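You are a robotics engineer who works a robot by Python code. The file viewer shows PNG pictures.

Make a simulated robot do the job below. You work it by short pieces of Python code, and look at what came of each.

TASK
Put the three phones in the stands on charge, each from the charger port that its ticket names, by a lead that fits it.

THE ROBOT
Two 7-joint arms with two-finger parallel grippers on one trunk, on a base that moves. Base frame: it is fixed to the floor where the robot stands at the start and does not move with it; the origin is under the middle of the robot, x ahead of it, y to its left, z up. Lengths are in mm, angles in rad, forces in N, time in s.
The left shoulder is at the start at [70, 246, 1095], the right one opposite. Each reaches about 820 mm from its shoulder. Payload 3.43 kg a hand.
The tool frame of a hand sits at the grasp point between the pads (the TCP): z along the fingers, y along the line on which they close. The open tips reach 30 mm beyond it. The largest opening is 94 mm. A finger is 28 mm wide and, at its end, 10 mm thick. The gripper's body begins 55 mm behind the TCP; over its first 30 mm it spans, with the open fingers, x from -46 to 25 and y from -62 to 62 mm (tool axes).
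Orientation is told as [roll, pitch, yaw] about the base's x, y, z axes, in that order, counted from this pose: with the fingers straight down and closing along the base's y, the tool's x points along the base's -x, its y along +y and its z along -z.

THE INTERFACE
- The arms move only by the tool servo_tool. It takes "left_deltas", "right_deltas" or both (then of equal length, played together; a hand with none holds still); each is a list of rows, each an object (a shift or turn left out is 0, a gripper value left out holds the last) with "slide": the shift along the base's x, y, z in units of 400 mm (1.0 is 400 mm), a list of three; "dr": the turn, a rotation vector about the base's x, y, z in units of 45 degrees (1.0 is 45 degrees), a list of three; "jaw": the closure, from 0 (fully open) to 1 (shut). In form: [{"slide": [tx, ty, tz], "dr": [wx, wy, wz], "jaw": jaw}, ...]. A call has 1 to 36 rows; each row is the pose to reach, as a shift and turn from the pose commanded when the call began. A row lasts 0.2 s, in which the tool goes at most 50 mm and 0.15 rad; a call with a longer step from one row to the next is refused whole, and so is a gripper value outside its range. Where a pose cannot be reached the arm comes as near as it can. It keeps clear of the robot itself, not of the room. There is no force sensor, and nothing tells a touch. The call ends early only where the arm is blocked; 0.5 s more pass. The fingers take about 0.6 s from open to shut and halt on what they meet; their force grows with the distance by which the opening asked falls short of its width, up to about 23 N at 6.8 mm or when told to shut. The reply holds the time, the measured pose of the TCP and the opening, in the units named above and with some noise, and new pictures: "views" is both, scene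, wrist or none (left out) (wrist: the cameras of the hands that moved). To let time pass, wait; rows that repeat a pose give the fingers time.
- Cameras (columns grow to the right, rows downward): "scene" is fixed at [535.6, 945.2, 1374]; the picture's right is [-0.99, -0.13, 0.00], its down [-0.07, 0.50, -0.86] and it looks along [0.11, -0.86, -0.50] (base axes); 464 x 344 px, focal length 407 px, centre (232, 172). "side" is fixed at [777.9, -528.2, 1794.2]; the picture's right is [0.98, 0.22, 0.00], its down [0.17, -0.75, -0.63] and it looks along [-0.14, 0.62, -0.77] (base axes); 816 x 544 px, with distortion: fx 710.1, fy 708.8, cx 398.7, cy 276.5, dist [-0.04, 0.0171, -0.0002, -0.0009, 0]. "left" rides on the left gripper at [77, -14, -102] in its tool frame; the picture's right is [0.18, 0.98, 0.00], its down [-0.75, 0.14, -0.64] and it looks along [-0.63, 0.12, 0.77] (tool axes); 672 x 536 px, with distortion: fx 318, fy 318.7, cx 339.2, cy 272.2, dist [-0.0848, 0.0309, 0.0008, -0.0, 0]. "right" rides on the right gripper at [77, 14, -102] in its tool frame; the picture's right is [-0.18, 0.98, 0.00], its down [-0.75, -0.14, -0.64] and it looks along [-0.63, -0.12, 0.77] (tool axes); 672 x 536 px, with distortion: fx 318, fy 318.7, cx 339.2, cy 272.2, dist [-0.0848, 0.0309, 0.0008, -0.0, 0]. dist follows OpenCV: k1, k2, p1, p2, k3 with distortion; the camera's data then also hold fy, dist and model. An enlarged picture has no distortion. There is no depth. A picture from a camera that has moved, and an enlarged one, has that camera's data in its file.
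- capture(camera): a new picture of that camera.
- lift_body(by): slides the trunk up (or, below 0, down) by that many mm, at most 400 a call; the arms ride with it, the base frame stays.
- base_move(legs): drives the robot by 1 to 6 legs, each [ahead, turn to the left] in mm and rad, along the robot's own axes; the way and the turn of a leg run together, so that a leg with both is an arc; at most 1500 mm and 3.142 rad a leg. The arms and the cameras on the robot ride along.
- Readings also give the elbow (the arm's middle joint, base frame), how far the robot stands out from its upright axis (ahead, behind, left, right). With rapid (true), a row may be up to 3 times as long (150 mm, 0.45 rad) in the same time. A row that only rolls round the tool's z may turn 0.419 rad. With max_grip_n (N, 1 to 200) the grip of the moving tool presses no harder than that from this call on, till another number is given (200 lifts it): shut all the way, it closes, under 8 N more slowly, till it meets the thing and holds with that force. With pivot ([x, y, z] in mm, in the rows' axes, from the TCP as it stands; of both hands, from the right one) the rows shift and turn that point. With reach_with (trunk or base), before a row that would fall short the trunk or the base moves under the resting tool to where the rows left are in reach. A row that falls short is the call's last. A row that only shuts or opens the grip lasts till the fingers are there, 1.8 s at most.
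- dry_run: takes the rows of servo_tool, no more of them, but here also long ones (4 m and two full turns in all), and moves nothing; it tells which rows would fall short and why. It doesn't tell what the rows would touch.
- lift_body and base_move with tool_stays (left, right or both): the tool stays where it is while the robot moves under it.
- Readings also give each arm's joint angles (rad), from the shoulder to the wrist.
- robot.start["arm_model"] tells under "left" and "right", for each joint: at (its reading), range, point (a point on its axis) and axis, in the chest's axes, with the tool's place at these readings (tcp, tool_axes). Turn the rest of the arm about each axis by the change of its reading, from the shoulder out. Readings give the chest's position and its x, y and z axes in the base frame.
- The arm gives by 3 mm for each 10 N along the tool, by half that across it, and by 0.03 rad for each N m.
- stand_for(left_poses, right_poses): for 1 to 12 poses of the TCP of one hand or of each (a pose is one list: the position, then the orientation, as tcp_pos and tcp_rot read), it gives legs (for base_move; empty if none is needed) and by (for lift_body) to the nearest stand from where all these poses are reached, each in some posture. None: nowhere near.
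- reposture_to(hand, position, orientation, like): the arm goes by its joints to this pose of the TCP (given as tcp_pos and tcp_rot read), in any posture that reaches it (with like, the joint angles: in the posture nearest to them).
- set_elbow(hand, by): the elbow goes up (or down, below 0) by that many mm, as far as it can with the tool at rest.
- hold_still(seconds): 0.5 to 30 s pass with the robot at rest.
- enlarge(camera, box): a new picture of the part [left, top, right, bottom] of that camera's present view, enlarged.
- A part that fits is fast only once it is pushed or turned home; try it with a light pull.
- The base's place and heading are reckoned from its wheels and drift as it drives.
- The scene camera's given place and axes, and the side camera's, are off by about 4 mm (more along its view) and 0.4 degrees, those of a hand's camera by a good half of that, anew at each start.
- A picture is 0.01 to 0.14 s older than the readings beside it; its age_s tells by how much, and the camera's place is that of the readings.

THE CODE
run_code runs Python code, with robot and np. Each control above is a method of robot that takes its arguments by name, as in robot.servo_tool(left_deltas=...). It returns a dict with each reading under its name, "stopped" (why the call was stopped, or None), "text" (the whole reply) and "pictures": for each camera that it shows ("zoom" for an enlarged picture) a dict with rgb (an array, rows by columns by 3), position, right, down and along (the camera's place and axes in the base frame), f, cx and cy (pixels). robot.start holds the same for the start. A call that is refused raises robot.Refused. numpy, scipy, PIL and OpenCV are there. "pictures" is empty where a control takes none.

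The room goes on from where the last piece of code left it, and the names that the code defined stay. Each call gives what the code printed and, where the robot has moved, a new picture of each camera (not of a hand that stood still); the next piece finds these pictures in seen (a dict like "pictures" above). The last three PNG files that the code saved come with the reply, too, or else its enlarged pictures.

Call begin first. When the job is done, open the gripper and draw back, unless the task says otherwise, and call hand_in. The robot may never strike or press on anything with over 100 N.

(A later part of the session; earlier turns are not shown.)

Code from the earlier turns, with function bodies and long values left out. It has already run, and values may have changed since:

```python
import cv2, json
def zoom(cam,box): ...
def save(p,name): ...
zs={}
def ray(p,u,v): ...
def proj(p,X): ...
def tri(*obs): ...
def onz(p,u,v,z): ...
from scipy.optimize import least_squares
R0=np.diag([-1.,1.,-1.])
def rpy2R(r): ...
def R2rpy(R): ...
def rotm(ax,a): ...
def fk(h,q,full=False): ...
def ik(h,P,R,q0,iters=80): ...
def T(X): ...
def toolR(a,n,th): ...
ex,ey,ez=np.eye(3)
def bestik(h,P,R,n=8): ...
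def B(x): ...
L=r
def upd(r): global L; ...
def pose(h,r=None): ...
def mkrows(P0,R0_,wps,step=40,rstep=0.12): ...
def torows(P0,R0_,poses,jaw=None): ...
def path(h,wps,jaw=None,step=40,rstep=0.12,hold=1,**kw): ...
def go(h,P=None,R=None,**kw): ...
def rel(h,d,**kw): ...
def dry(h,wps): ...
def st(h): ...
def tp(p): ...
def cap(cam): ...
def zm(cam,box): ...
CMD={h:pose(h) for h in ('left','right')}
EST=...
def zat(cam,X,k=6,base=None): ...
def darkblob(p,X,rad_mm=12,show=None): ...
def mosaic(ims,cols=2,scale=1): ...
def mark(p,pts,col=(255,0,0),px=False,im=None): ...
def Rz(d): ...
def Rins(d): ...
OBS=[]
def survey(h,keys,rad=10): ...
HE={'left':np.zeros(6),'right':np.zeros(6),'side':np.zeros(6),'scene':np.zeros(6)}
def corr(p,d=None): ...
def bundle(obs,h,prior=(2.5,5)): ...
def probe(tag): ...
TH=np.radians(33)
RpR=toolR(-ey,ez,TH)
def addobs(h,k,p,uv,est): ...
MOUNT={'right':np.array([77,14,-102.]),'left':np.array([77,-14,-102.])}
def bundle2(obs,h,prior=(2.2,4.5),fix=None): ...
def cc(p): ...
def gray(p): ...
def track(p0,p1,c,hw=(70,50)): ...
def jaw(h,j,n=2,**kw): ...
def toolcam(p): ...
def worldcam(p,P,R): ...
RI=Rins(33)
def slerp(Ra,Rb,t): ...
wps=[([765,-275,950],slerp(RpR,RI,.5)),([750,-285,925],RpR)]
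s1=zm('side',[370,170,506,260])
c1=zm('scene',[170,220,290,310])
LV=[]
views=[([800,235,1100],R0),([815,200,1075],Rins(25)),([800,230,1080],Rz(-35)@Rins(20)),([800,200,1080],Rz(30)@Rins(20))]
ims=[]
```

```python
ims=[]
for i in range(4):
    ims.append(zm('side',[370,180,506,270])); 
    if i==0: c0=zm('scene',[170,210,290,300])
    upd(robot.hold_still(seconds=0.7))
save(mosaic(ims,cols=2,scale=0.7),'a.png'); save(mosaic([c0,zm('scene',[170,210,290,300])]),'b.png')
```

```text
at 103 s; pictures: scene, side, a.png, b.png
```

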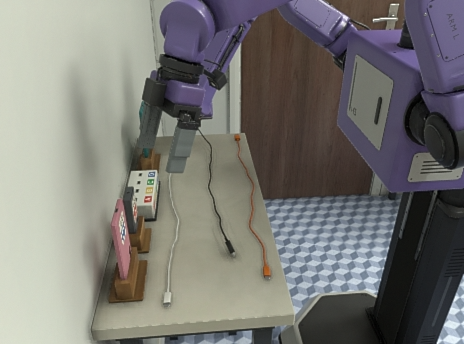

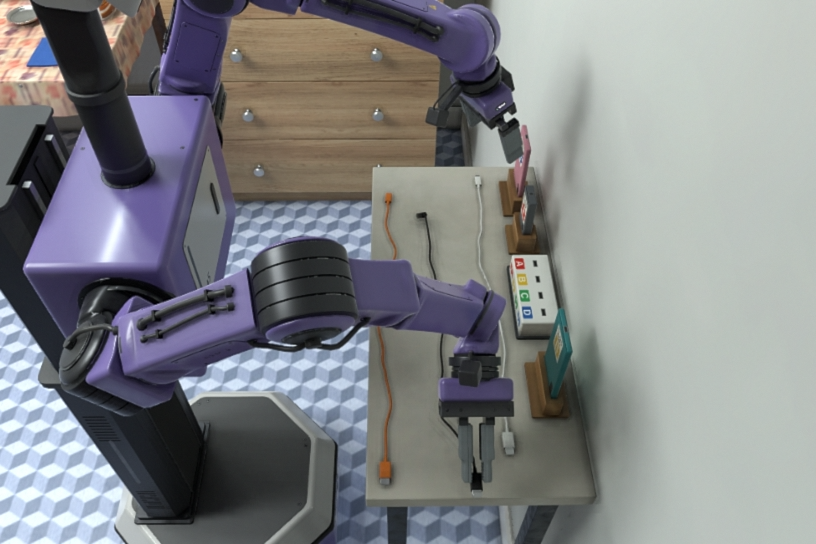

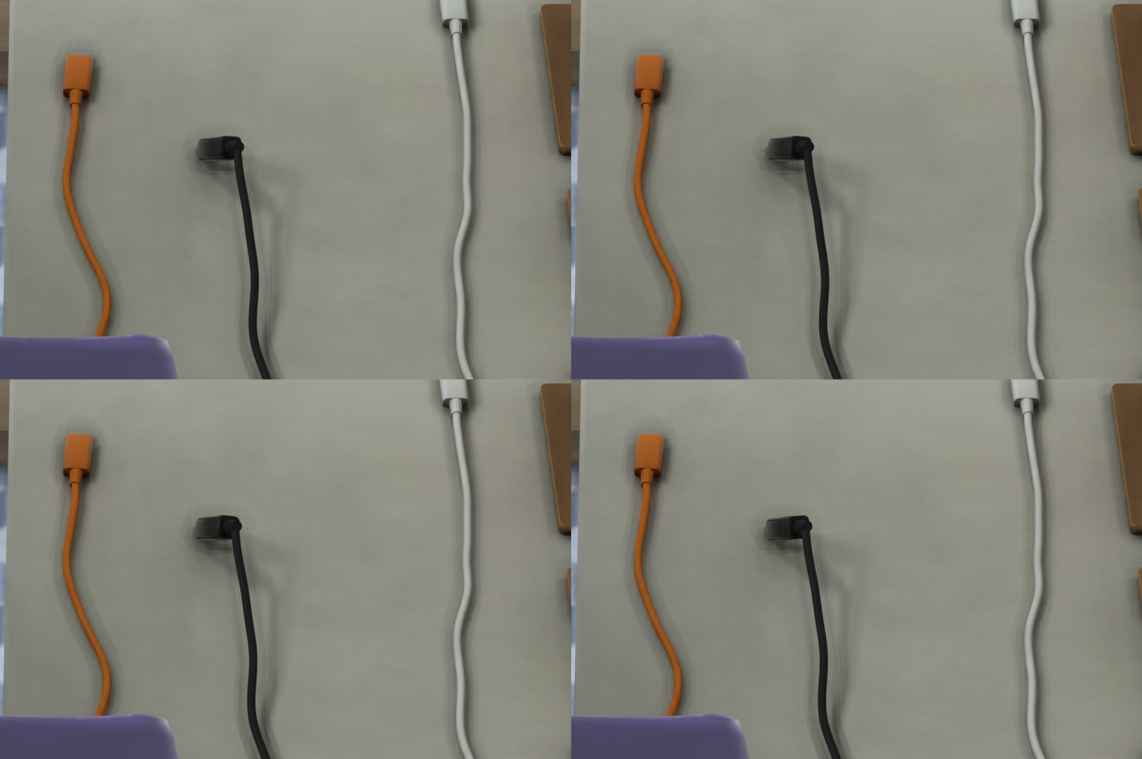

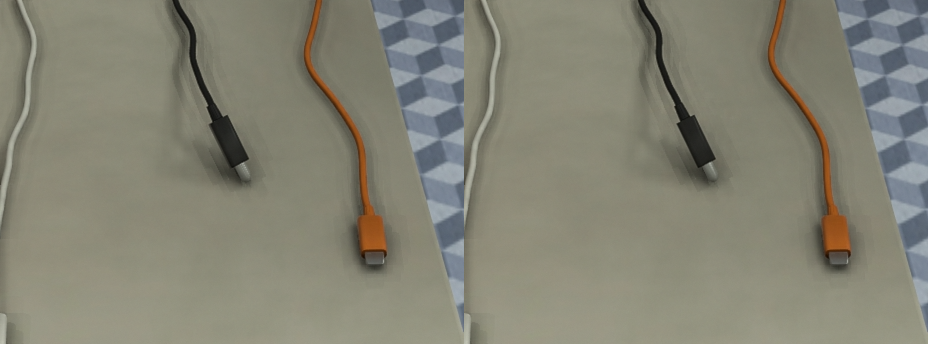

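```python
def seedblob(p,seed,frac=0.5):
    g=cv2.GaussianBlur(p['rgb'].astype(np.float32).mean(2),(0,0),0.8); x,y=int(seed[0]),int(seed[1])
    lo=np.median(g[y-2:y+3,x-2:x+3])
    m=(g<lo+22).astype(np.uint8); n,lab,stt,cen=cv2.connectedComponentsWithStats(m,connectivity=4); i=lab[y,x]
    cnt=max(cv2.findContours((lab==i).astype(np.uint8),cv2.RETR_EXTERNAL,cv2.CHAIN_APPROX_NONE)[0],key=len)[:,0]
    return cen[i],stt[i],cnt
seeds=[(199,181),(610,181),(1019,179),None,(616,513),(1022,510),(196,833),(607,825),(1018,823),(195,1156),(611,1165),(1013,1042)]
for i,((k,p),s) in enumerate(zip(LV,seeds)):
    if s is None: continue
    uv=np.array(s)/0.6-[672*(i%3),538*(i//3)]
    c,stt,cnt=seedblob(p,uv); print(k,uv,c,stt)
    addobs('left',k,p,c,EST[k]); OBS[-1]['cnt']=cnt
he,ptsL=bundle2([o for o in OBS if o['h']=='left'],'left')
```

```text
pink [331.67 301.67] [331.09 302.  ] [ 295  288   73   29 1347]
grey [344.67 301.67] [344.67 302.97] [ 322  285   46   37 1262]
A [354.33 298.33] [354.11 299.31] [ 315  279   78   41 2055]
grey [354.67 317.  ] [353.92 317.12] [ 328  299   53   38 1479]
A [359.33 312.  ] [359.91 311.71] [ 311  285   97   54 3043]
pink [326.67 312.33] [326.2 314. ] [ 282  296   89   37 1654]
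grey [339.67 299.  ] [340.23 299.69] [ 319  285   44   30 1026]
A [352.67 295.67] [350.34 296.55] [ 316  278   70   38 1433]
pink [325.   312.67] [324.8  312.58] [293 295  65  36 946]
grey [346.33 327.67] [346.93 327.82] [ 321  306   53   44 1730]
A [344.33 122.67] [342.87 124.54] [ 283   63  123  123 5392]
HE [ 1.21 -0.32 -0.67  1.44 -1.61 -0.23] sd [1.2  1.54 1.83 2.31 2.82 3.22] chi2 2.5700961379285325 dof 13
A [879.79  83.2  896.41] [1.26 1.91 3.47]
grey [874.56 170.29 970.4 ] [1.02 1.06 2.5 ]
pink [ 875.66  273.4  1005.07] [1.03 1.19 2.18]
[[ 0.06 -0.    0.01 -0.06]
 [-0.1  -0.09 -0.17  0.35]
 [ 0.11  0.11 -0.39  0.17]]
at 103 s; pictures: none, as the robot has not moved
```

```python
def fx(name,cam):
    p=tp(zs[name]); p['cam']=cam; return p
FO=[]
for k,name,cam,uv,auto in [('pink','s4','side',(338,161),1),('grey','s5','side',(367,144),1),('A','s6','side',(388,111),1),('B','s6','side',(405,205),1),('C','s6','side',(422,302),1),('D','s6','side',(439,403),1),('teal','s3','side',(453,205),1),
   ('pink','c3','scene',(131,217),1),('grey','c3','scene',(181,140),1),('B','c3','scene',(220,132),1),('C','c3','scene',(227,97),1),('D','c3','scene',(233,63),1),('teal','c2','scene',(46,59),0)]:
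    p=fx(name,cam); c=np.array(uv,float)
    if auto:
        c,stt,_=seedblob(p,uv); print(k,cam,uv,c,stt[2:])
    FO.append(dict(h=cam,k=k,p={kk:vv for kk,vv in p.items() if kk!='rgb'},uv=c))
def bundle3(obs):
    cams=['right','left','side','scene']; keys=sorted({o['k'] for o in obs}); nk=len(keys)
    vk=[(o['h'],)+tuple(np.round(o['pose'][0],2)) if 'pose' in o else None for o in obs]; views=sorted({v for v in vk if v})
    o0=24+3*nk
    def res(x):
        out=[]
        for o,v in zip(obs,vk):
            h=o['h']; X=x[24+3*keys.index(o['k']):][:3]; d=x[6*cams.index(h):][:6].copy(); p=dict(o['p'])
            if v:
                vi=views.index(v); P,R=o['pose']; p['position']=0.5*(p['position']+P+R@MOUNT[h])+x[o0+6*vi:][:3]; d[3:]+=x[o0+6*vi+3:][:3]
            p=corr(p,d)
            out+=list((proj(p,X)-o['uv'])*np.linalg.norm(X-p['position'])/p['f']/(0.12 if v else 0.2))
        vv=x[o0:].reshape(-1,6)
        pr=np.r_[[2.2]*3,[4.5]*3,[2.2]*3,[4.5]*3,[10]*3,[8]*3,[10]*3,[8]*3]
        return np.r_[out,x[:24]/pr,(vv[:,:3]/0.55).ravel(),(vv[:,3:]/0.8).ravel()]
    s=least_squares(res,np.r_[np.zeros(24),np.concatenate([EST[k] for k in keys]),np.zeros(6*len(views))])
    sd=np.sqrt(np.diag(np.linalg.inv(s.jac.T@s.jac)))
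    print('chi2',2*s.cost,'dof',len(s.fun)-len(s.x))
    for i,c in enumerate(cams): print(c,s.x[6*i:][:6],sd[6*i:][:6])
    for i,k in enumerate(keys): print(k,s.x[24+3*i:][:3],sd[24+3*i:][:3])
    return {c:s.x[6*i:][:6] for i,c in enumerate(cams)},{k:s.x[24+3*i:][:3] for i,k in enumerate(keys)}
hes,pts=bundle3(OBS+FO)
```

```text
pink side (338, 161) [337.75 161.48] [ 14  20 216]
grey side (367, 144) [366.81 144.28] [ 22  15 250]
A side (388, 111) [388.79 111.53] [ 25  34 643]
B side (405, 205) [404.96 205.48] [ 25  36 689]
C side (422, 302) [421.63 302.6 ] [ 26  38 739]
D side (439, 403) [439.01 403.32] [ 26  39 767]
teal side (453, 205) [452.01 205.07] [ 21  33 473]
pink scene (131, 217) [130.71 216.57] [ 12  15 120]
grey scene (181, 140) [180.68 139.86] [14  7 78]
B scene (220, 132) [219.6  132.05] [ 12  13 131]
C scene (227, 97) [226.53  96.55] [ 12  12 117]
D scene (233, 63) [233.17  63.04] [ 11  11 103]
chi2 39.71357582835655 dof 83
right [ 1.27  1.2  -1.12  0.47  2.96  0.77] [1.16 0.93 0.81 2.56 3.05 2.6 ]
left [ 1.55 -1.82 -3.35  2.36 -1.89 -2.18] [1.02 1.02 0.96 1.82 2.55 2.37]
side [ 3.44  0.08 -1.73  0.9   4.21  3.62] [4.95 5.73 5.24 4.7  4.02 2.56]
scene [-10.16   3.81  -6.04  -1.76  -1.63   0.46] [3.23 2.8  6.49 2.89 2.52 4.33]
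A [881.03  79.63 890.19] [0.57 0.66 0.99]
B [880.87  45.48 890.37] [0.57 0.7  0.97]
C [880.75  11.36 890.44] [0.59 0.76 0.96]
D [880.62 -22.71 890.61] [0.61 0.83 0.97]
grey [875.5  169.06 966.05] [0.55 0.67 0.94]
pink [ 876.06  274.51 1001.83] [0.67 0.82 1.02]
t1 [ 741.52 -241.75  855.15] [0.86 0.85 1.34]
t2 [ 730.79 -241.58  855.07] [0.84 0.84 1.34]
teal [ 874.25 -142.33 1013.48] [1.   1.48 1.29]
at 103 s; pictures: none, as the robot has not moved
```

```python
HE.update(hes)
for k in pts: EST[k]=pts[k].copy()
RpL=toolR(ey,ez,TH)
wps=[([740,230,1080],R0),([700,220,1030],Rz(-70)@R0),([700,215,990],toolR(Rz(15)@ey,ez,np.radians(60)))]
print(dry('left',wps))
path('left',wps,jaw=0.5); st('left'); upd(robot.hold_still(seconds=0.5))
pl=zat('left',[690,235,862],k=5); s1=zm('side',[370,180,506,270]); c1=zm('scene',[190,220,268,278])
save(pl,'a.png'); save(s1,'b.png'); save(c1,'c.png')
```

```text
every row is in reach
left P [700.57 214.3  991.3 ] err [ 0.57 -0.7   1.3 ] rerr(deg) [-0.02 -0.06  0.14] gap 47.0 q [ 2.68  0.02  0.36  1.83 -0.18 -1.52 -0.21] chest [ 248.92    0.35 1094.6 ]
at 111 s; pictures: scene, left, side, a.png, b.png, c.png
```

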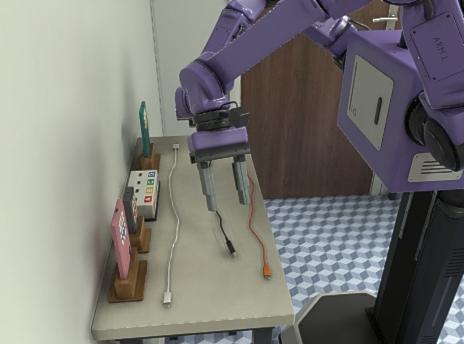

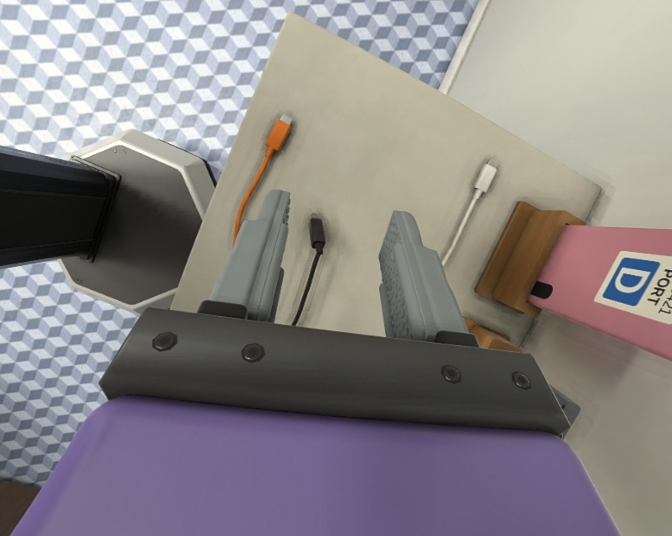

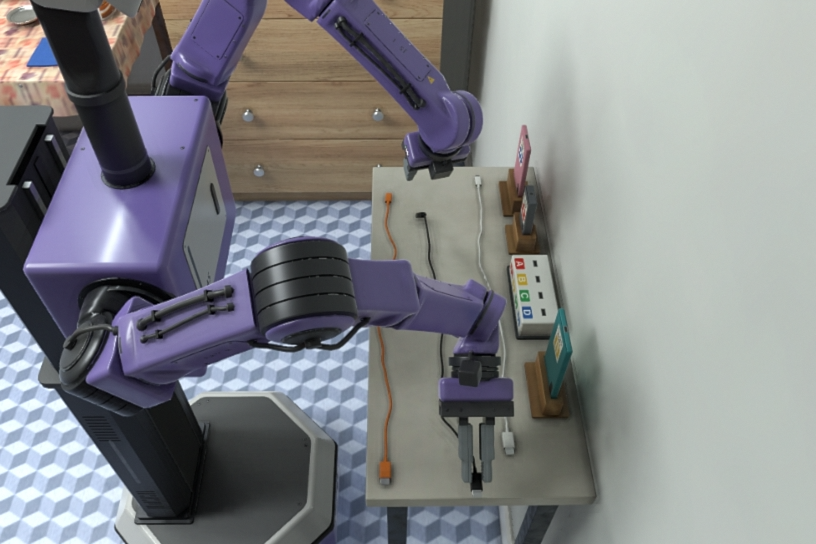

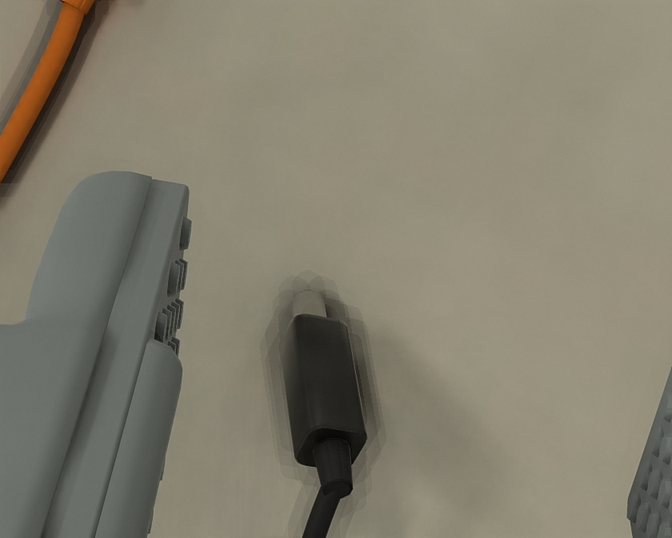

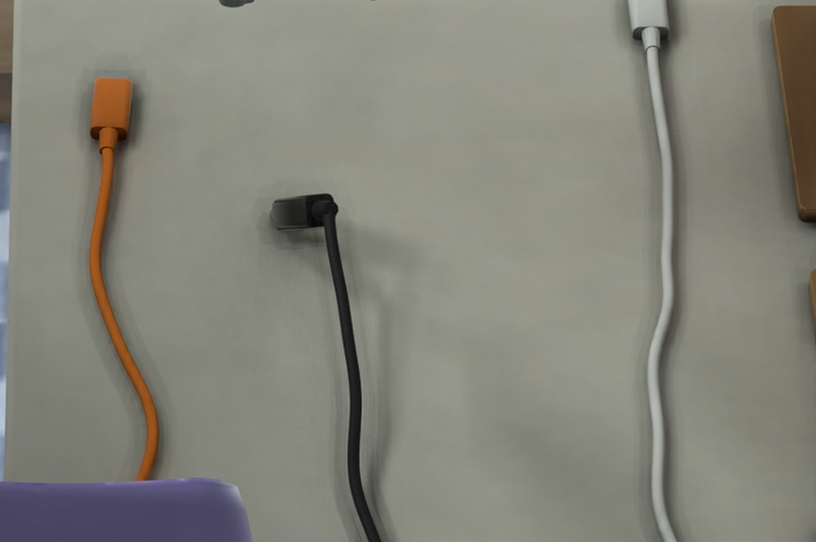

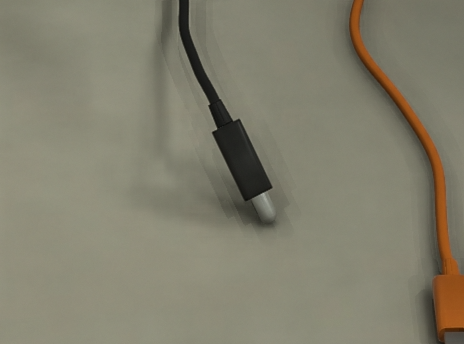

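```python
l,s_,c_=cc(pl),cc(s1),cc(c1)
tip=tri((l,308,294),(c_,268,220),(s_,274,216)); print('tip',tip)
se=tri((l,336,487),(s_,329,209),(c_,215,101)); print('strain',se)
re=tri((l,331,447),(s_,319,211),(c_,227,125)); print('rear',re)
a=tip[0]-se[0]; print(np.linalg.norm(a)); a/=np.linalg.norm(a); print(a, np.degrees(np.arcsin(-a[2])), np.degrees(np.arctan2(-a[0],a[1])))
# rear face corners, on the plane through 'rear' normal to a
def onplane(p,u,v,X,n):
    o,d=ray(p,u,v); return o+d*((X-o)@n)/(d@n)
hy=np.cross(a,ez); hy/=np.linalg.norm(hy); n0=np.cross(hy,a)
for p,uvs in [(l,[(312,429),(366,434),(351,465),(296,463)]),(s_,[(306,195),(332,194),(332,226),(306,228)])]:
    print([np.round([(onplane(p,*uv,re[0],a)-re[0])@hy,(onplane(p,*uv,re[0],a)-re[0])@n0],1).tolist() for uv in uvs])
save(mosaic([zat('left',re[0],k=6),zm('side',[410,200,444,230])]),'a.png')
```

```text
tip (array([685.79, 232.02, 850.61]), [0.51, 0.14, 0.37])
strain (array([700.8 , 206.8 , 879.27]), [0.81, 0.08, 0.72])
rear (array([697.85, 211.76, 873.37]), [0.95, 0.19, 1.13])
41.02067758630781
[-0.37  0.61 -0.7 ] 44.31712530807682 30.756170639702052
[[-1.9, 3.9], [6.4, 1.2], [3.6, -6.2], [-5.1, -4.0]]
[[-1.9, 6.0], [6.2, 3.1], [2.4, -5.8], [-5.8, -3.2]]
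at 113 s; pictures: a.png
```

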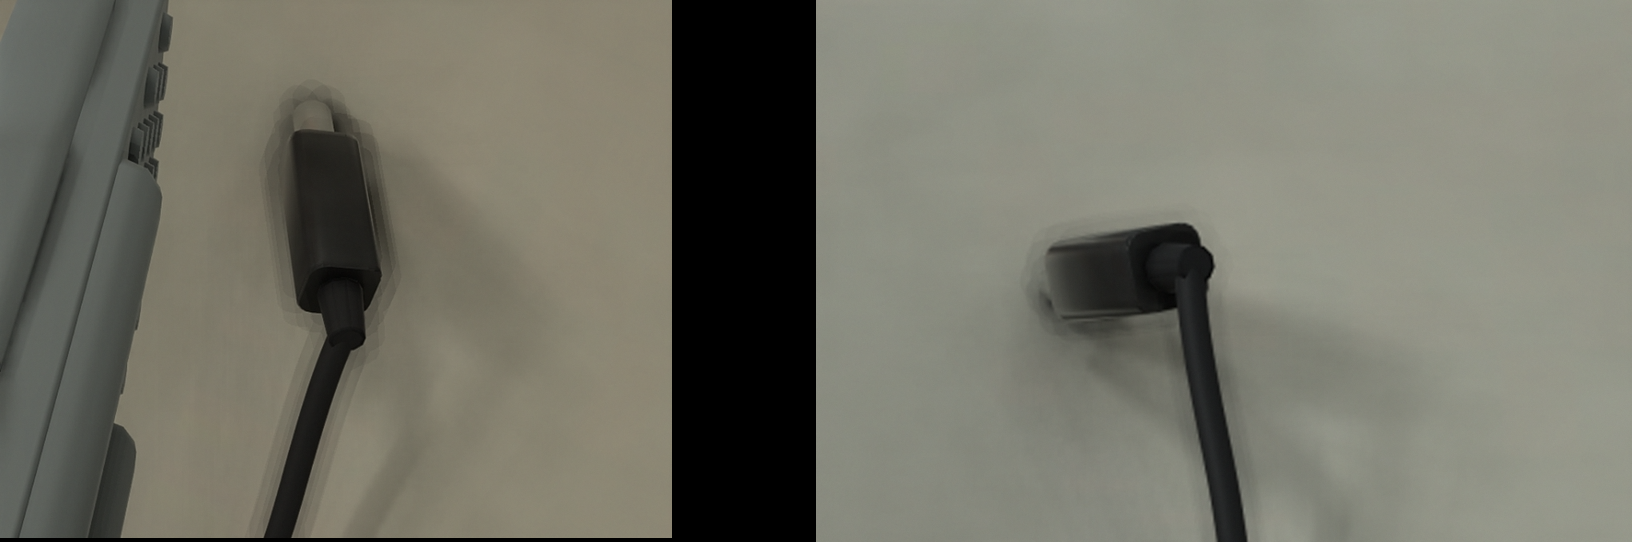

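```python
aL=a.copy(); nL=np.cos(np.radians(19))*n0+np.sin(np.radians(19))*hy
RgL=toolR(aL,nL,TH); Fp=re[0]+23.5*aL
def tcp_for(F,a,n,R,back,below): return F-back*a-below*n-30*R[:,2]+14*R[:,0]
PgL=tcp_for(Fp,aL,nL,RgL,18,7); print(PgL,RgL)
for sx in(-14,14):
    for sy in(-25,25): print((PgL+RgL@[sx,sy,30])[2])
wps=[(PgL-70*RgL[:,2],RgL),(PgL-30*RgL[:,2],RgL)]
print(dry('left',wps+[(PgL,RgL)]))
path('left',wps,jaw=0.68,step=25); st('left'); upd(robot.hold_still(seconds=0.5))
pl=zat('left',Fp-5*aL,k=6); s1=zm('side',[370,180,506,270]); c1=zm('scene',[190,220,268,278])
save(mark(cc(pl),[tip[0],re[0],se[0],Fp]),'a.png'); save(mark(cc(s1),[tip[0],re[0],se[0],Fp]),'b.png'); save(mark(cc(c1),[tip[0],re[0],se[0],Fp]),'c.png')
```

```text
[701.03 219.83 896.04] [[-0.25  0.93 -0.28]
 [ 0.95  0.29  0.12]
 [ 0.19 -0.23 -0.95]]
870.616595927126
858.9696564651433
875.8487527851747
864.201813323192
every row is in reach
left P [709.79 215.54 925.2 ] err [ 0.5  -0.81  0.53] rerr(deg) [ 0.13 -0.28 -0.19] gap 29.9 q [ 2.48  0.27  0.35  1.76 -0.13 -1.4  -0.41] chest [ 248.97    0.13 1094.9 ]
at 118 s; pictures: scene, left, side, a.png, b.png, c.png
```

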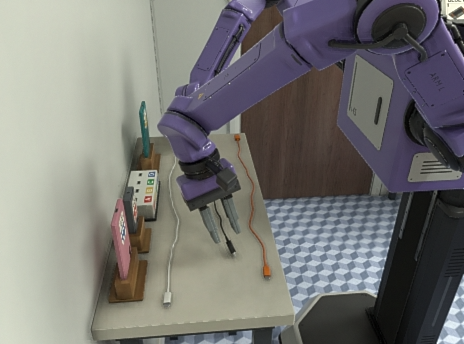

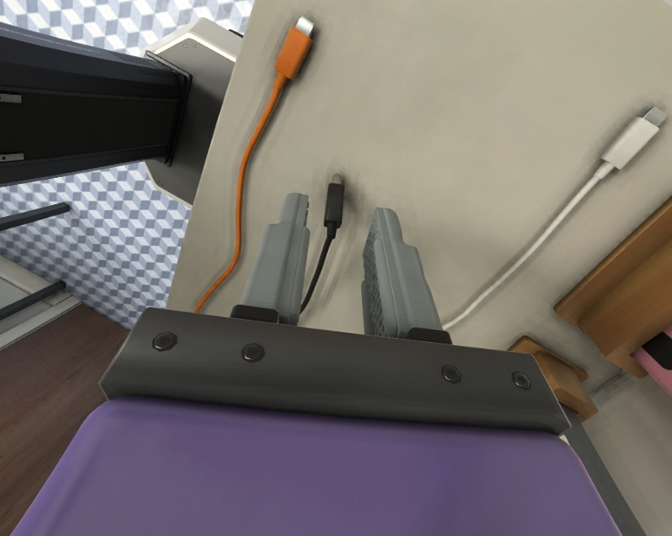

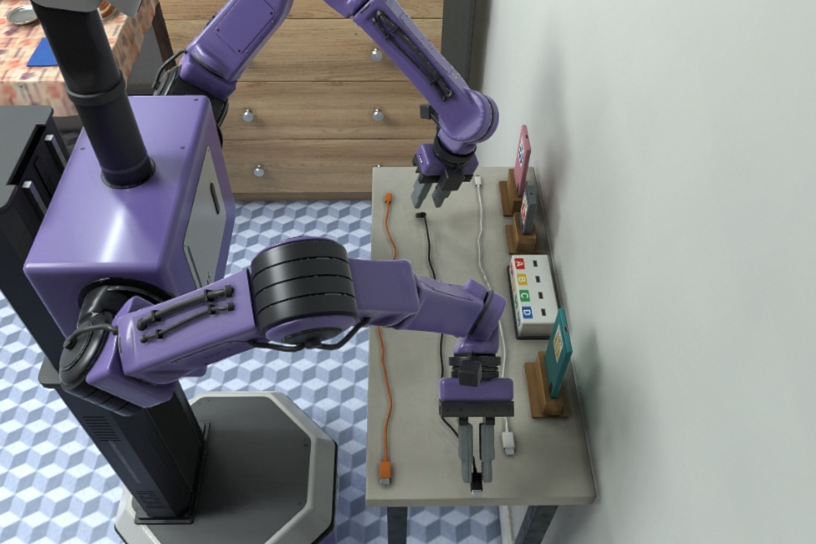

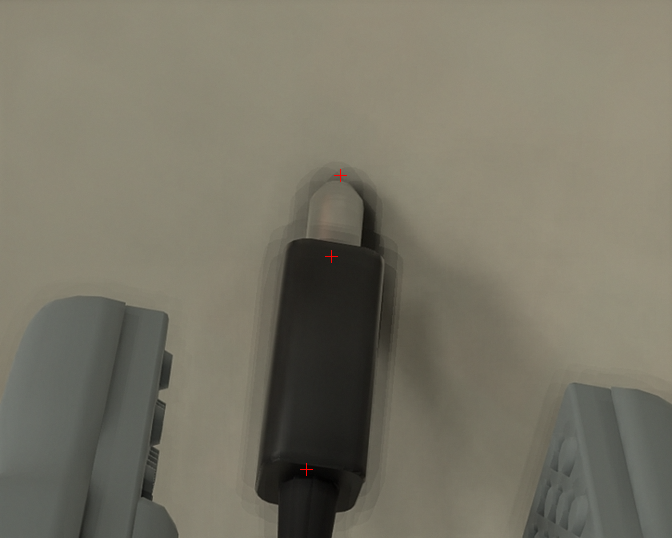

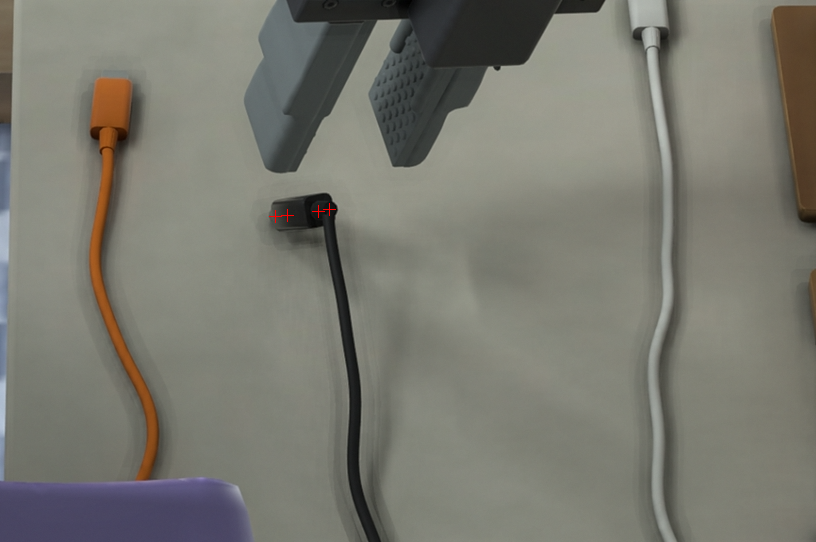

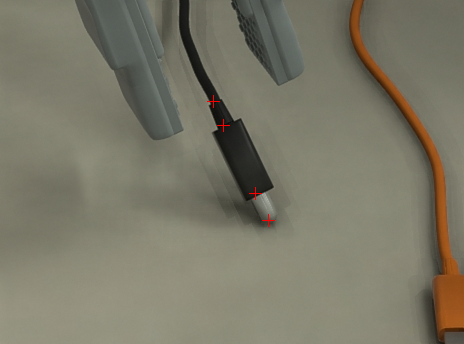

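```python
PgL=PgL-0.7*aL
go('left',PgL,RgL,step=10); st('left')
pb=zat('left',Fp-3*aL,k=6); 
jaw('left',0.85,3); print(L['left_finger_gap'])
jaw('left',1.0,4); st('left')
b=cap('left'); c=proj(cc(b),Fp); lbox=[c[0]-56,c[1]-45,c[0]+56,c[1]+45]
pg2=zm('left',lbox); pg2['L']=L
save(mosaic([pb,pg2]),'a.png'); save(zm('side',[370,180,506,270]),'b.png'); save(zm('scene',[190,220,268,278]),'c.png')
```

```text
left P [701.84 219.34 896.9 ] err [ 0.56 -0.06  0.37] rerr(deg) [ 0.11 -0.17 -0.17] gap 29.9 q [ 2.44  0.26  0.33  1.79 -0.18 -1.3  -0.42] chest [ 249.19    0.18 1094.9 ]
14.1
left P [703.47 218.86 895.5 ] err [ 2.19 -0.55 -1.03] rerr(deg) [ 0.11 -0.17 -0.17] gap 0.0 q [ 2.44  0.26  0.34  1.79 -0.18 -1.3  -0.42] chest [ 249.09    0.2  1094.9 ]
at 124 s; pictures: scene, left, side, a.png, b.png, c.png
```

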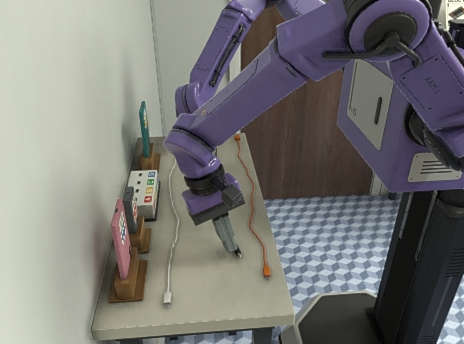

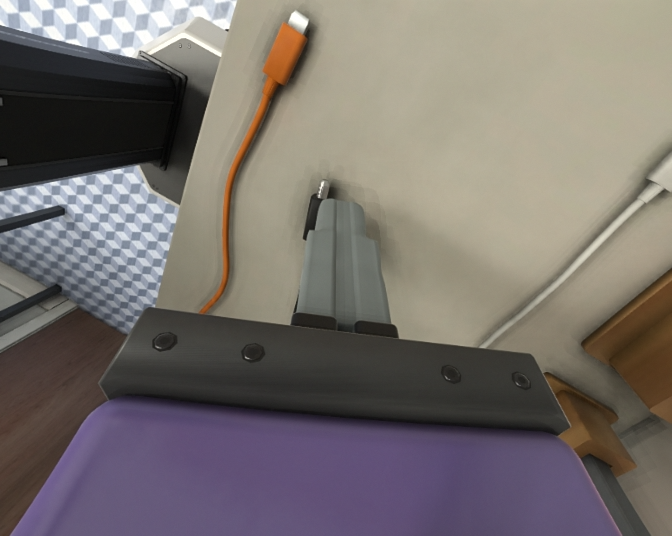

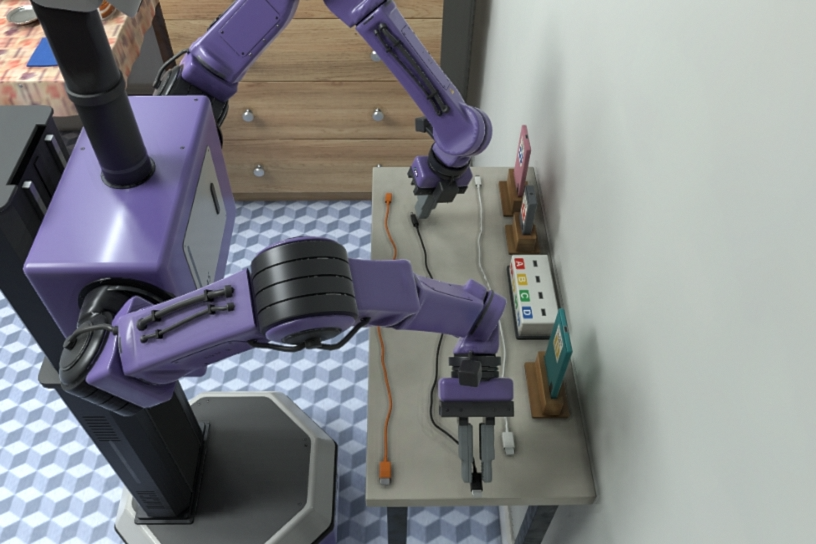

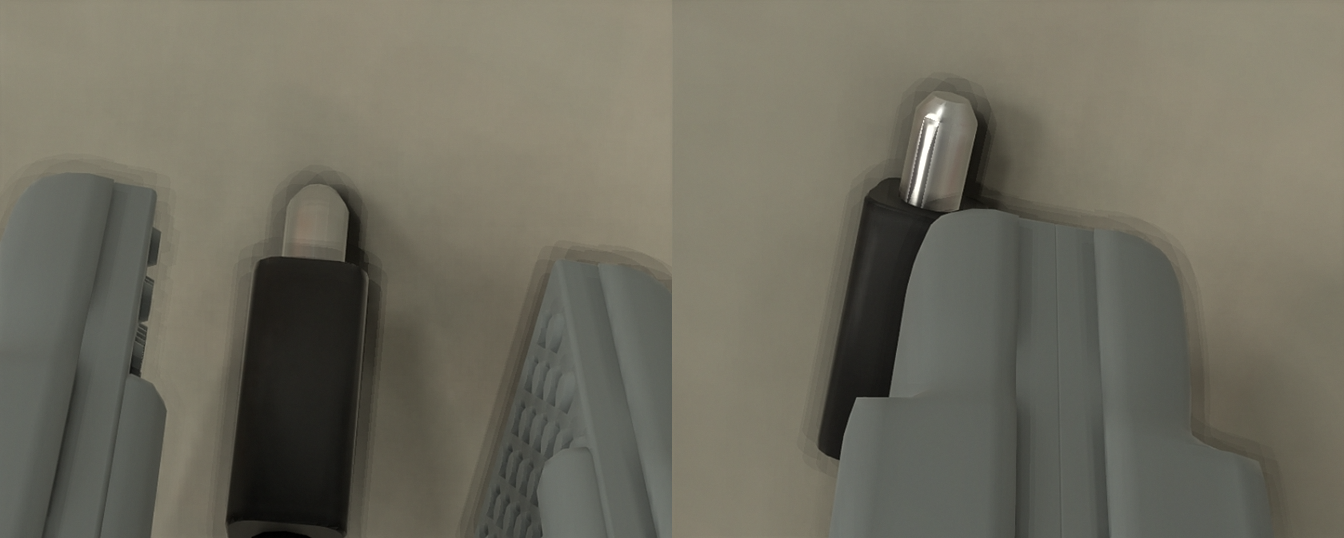

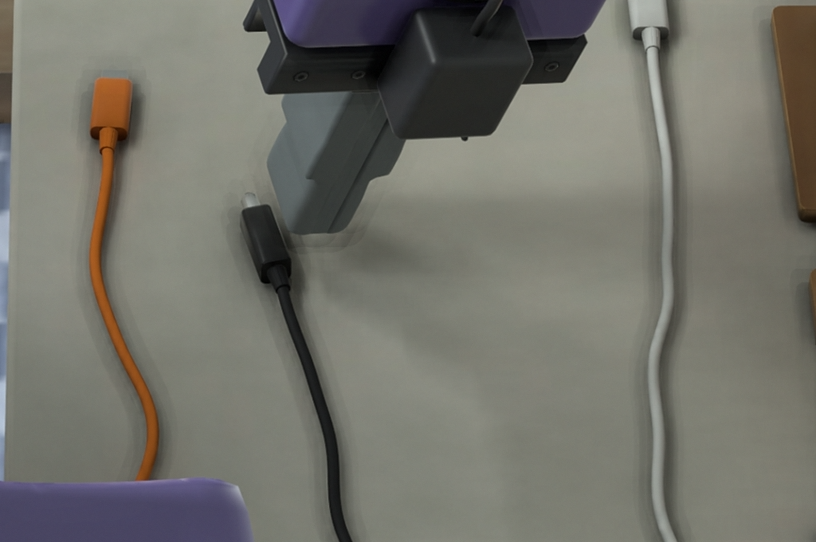

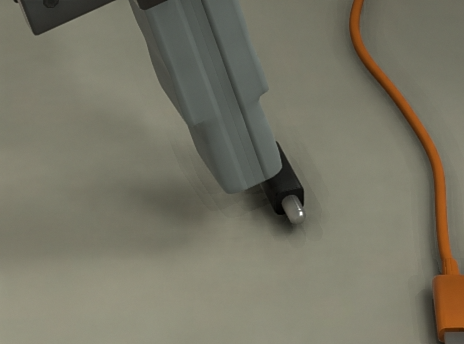

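```python
rel('left',[0,0,35],step=15)
s1=zm('side',[370,180,506,270]); c1=zm('scene',[190,220,268,278])
t_=onz(cc(s1),249,196,854.3); r_=onz(cc(s1),276,270,854.3); print(t_,r_)
aL=t_-r_; aL/=np.linalg.norm(aL); print(aL,np.degrees(np.arctan2(-aL[0],aL[1])))
RgL=toolR(aL,ez,TH); Fp=r_+23.5*aL
PgL=tcp_for(Fp,aL,ez,RgL,18,3.6); print(PgL)
wps=[(PgL+[0,0,30],RgL)]
print(dry('left',wps+[(PgL,RgL)]))
path('left',wps,jaw=0.66,step=25); st('left'); upd(robot.hold_still(seconds=0.5))
pl=zat('left',Fp-5*aL,k=6); s1=zm('side',[370,180,506,270]); c1=zm('scene',[190,220,268,278])
save(mark(cc(pl),[t_,r_,Fp]),'a.png'); save(mark(cc(s1),[t_,r_,Fp]),'b.png'); save(mark(cc(c1),[t_,r_,Fp]),'c.png')
```

```text
[677.74 237.19 854.3 ] [685.23 205.52 854.3 ]
[-0.23  0.97  0.  ] 13.307709328055344
[688.   193.81 878.78]
every row is in reach
left P [688.3  193.74 909.3 ] err [ 0.3  -0.08  0.52] rerr(deg) [-0.24 -0.19 -0.05] gap 32.1 q [ 2.33 -0.27  0.39  1.68 -0.21 -1.8   0.15] chest [ 249.05    0.01 1094.9 ]
at 128 s; pictures: scene, left, side, a.png, b.png, c.png
```

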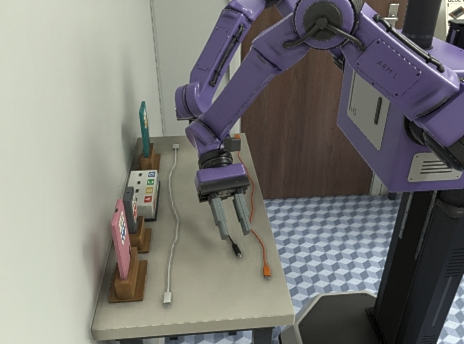

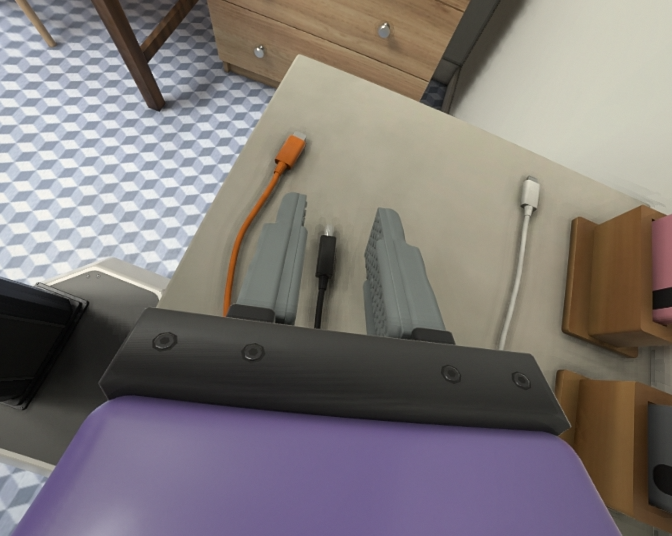

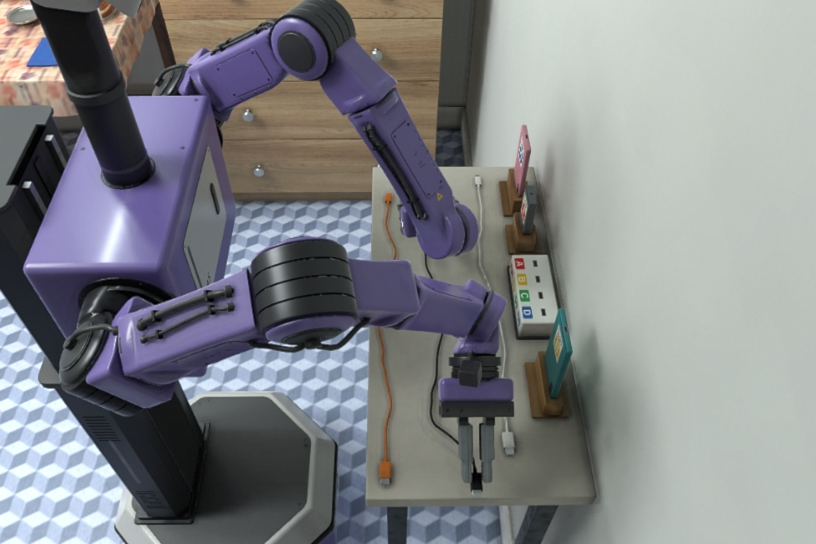

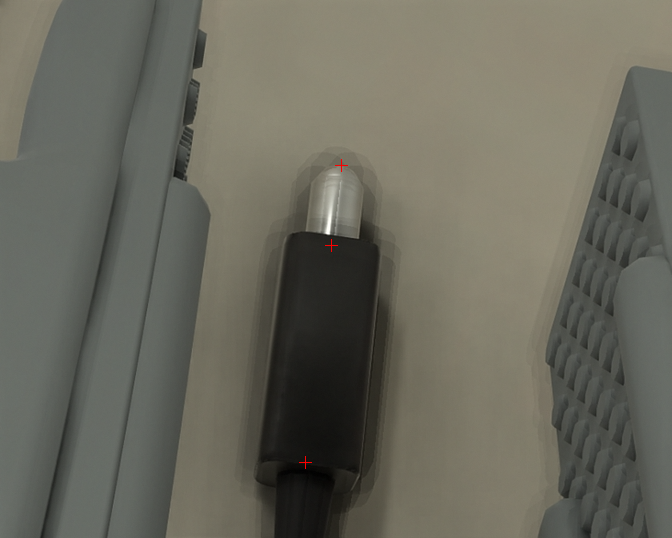

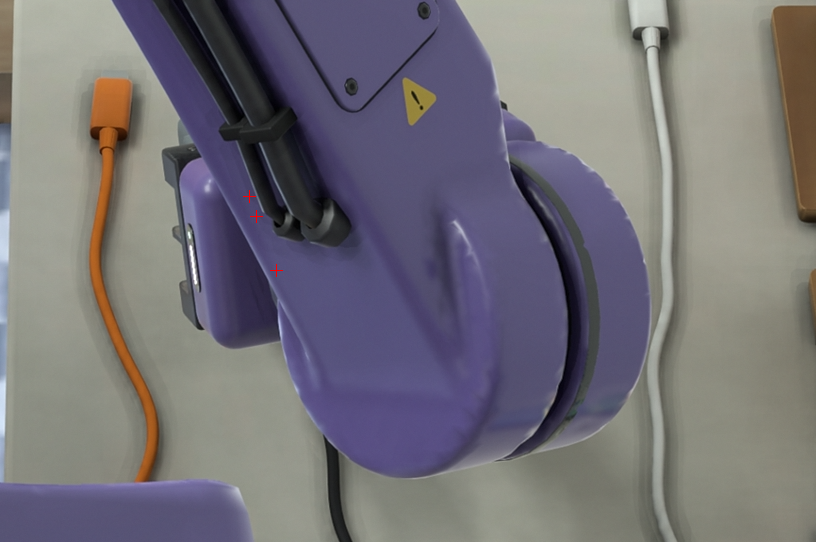

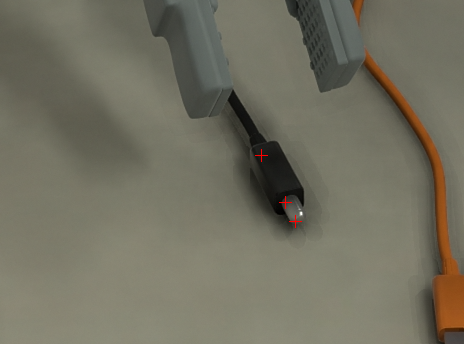

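```python
PgL=PgL-0.8*aL
def touchdown(h,P,feat,zs_,hw=(60,70)):
    go(h,[P[0],P[1],zs_[0]],step=10)
    b=cap(h); b['L']=L; c=proj(cc(b),feat); box=[c[0]-56,c[1]-45,c[0]+56,c[1]+45]
    p0=zm(h,box); prev=np.zeros(3); ds=[]
    for z in zs_[1:]:
        go(h,[P[0],P[1],z]); p=zm(h,box); t=track(p0,p,(336,260),hw); d=t-prev; prev=t; print(z,t,d,pose(h)[0])
        ds.append(d[1])
        if len(ds)>=3 and abs(d[1])<0.45*abs(np.median(ds[:-1])): 
            zt=z+1-abs(d[1])/abs(np.median(ds[:-1])); print('touch at',zt); return zt,box,p
    return None,box,p
zt,lbox,p=touchdown('left',PgL,Fp,[884,883,882,881,880,879,878,877])
save(p,'a.png')
```

```text
883 [ 3.11 -7.06  1.  ] [ 3.11 -7.06  1.  ] [688.47 191.34 883.4 ]
882 [ 2.92 -8.53  1.  ] [-0.2  -1.47 -0.  ] [688.56 191.32 883.3 ]
881 [-0.47 -5.44  0.99] [-3.38  3.08 -0.  ] [687.69 192.85 881.4 ]
880 [-2.73 -7.35  1.  ] [-2.26 -1.91  0.  ] [687.88 192.81 881.2 ]
879 [ -3.08 -14.46   0.99] [-0.34 -7.11 -0.  ] [688.83 192.48 880.3 ]
878 [ -4.43 -24.53   0.99] [ -1.35 -10.07  -0.  ] [689.52 193.25 879.1 ]
877 [ -4.19 -25.45   0.99] [ 0.24 -0.91 -0.  ] [688.92 193.29 879.  ]
touch at 877.7960786665926
at 133 s; pictures: scene, left, side, a.png
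```

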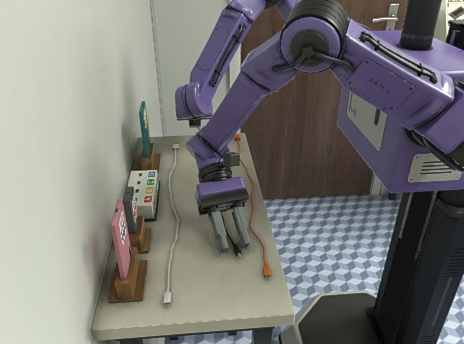

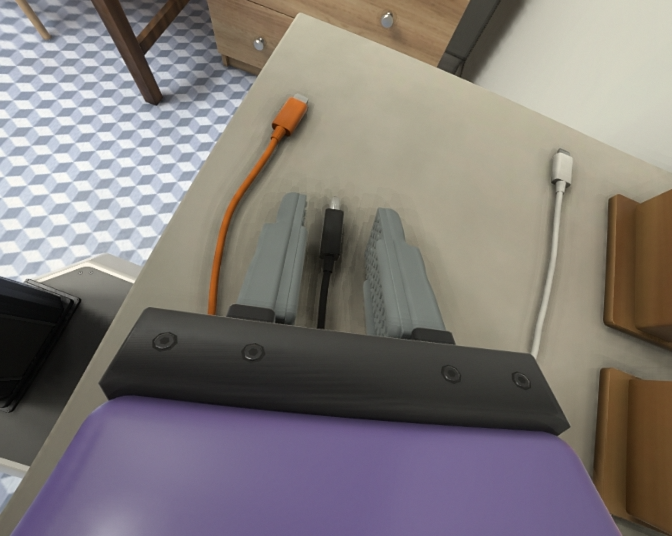

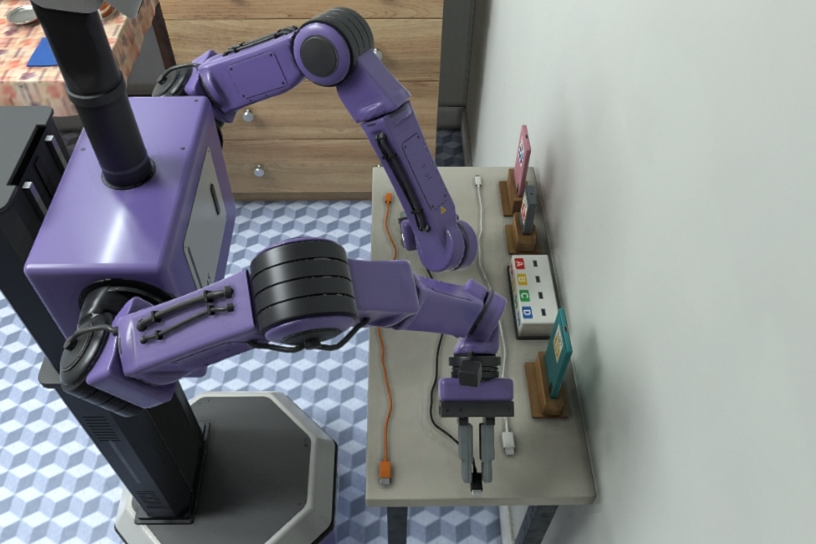

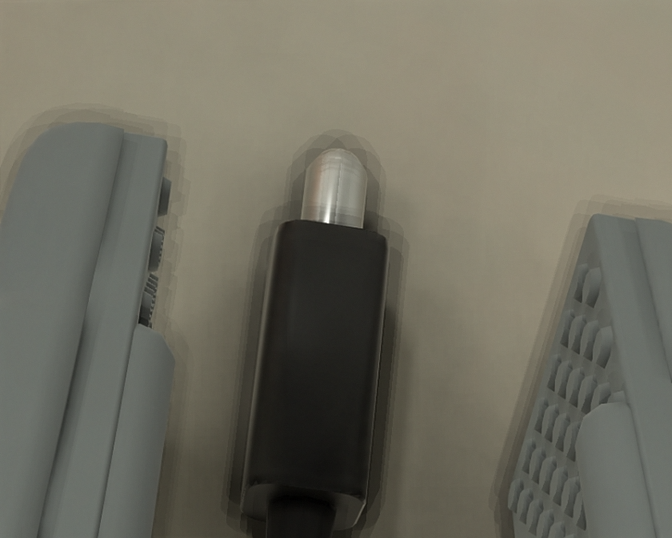

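```python
go('left',[PgL[0],PgL[1],879.0]); st('left')
pb=zm('left',lbox); print(track(p,pb,(336,260),(60,70)))
jaw('left',0.85,3); print(L['left_finger_gap'])
jaw('left',1.0,4); st('left')
pg2=zm('left',lbox); pg2['L']=L
save(mosaic([pb,pg2]),'a.png'); save(zm('scene',[190,220,268,278]),'c.png')
```

```text
left P [689.25 193.41 879.5 ] err [1.07 0.38 0.5 ] rerr(deg) [-0.26 -0.12 -0.12] gap 32.1 q [ 2.21 -0.19  0.44  1.64 -0.31 -1.86  0.27] chest [ 249.92    0.22 1094.1 ]
[-4.12  2.26  1.  ]
13.8
left P [687.78 193.24 880.3 ] err [-0.41  0.21  1.3 ] rerr(deg) [-0.09 -0.08 -0.18] gap 8.9 q [ 2.21 -0.19  0.44  1.64 -0.3  -1.86  0.27] chest [ 249.77    0.04 1094.1 ]
at 136 s; pictures: scene, left, side, a.png, c.png
```

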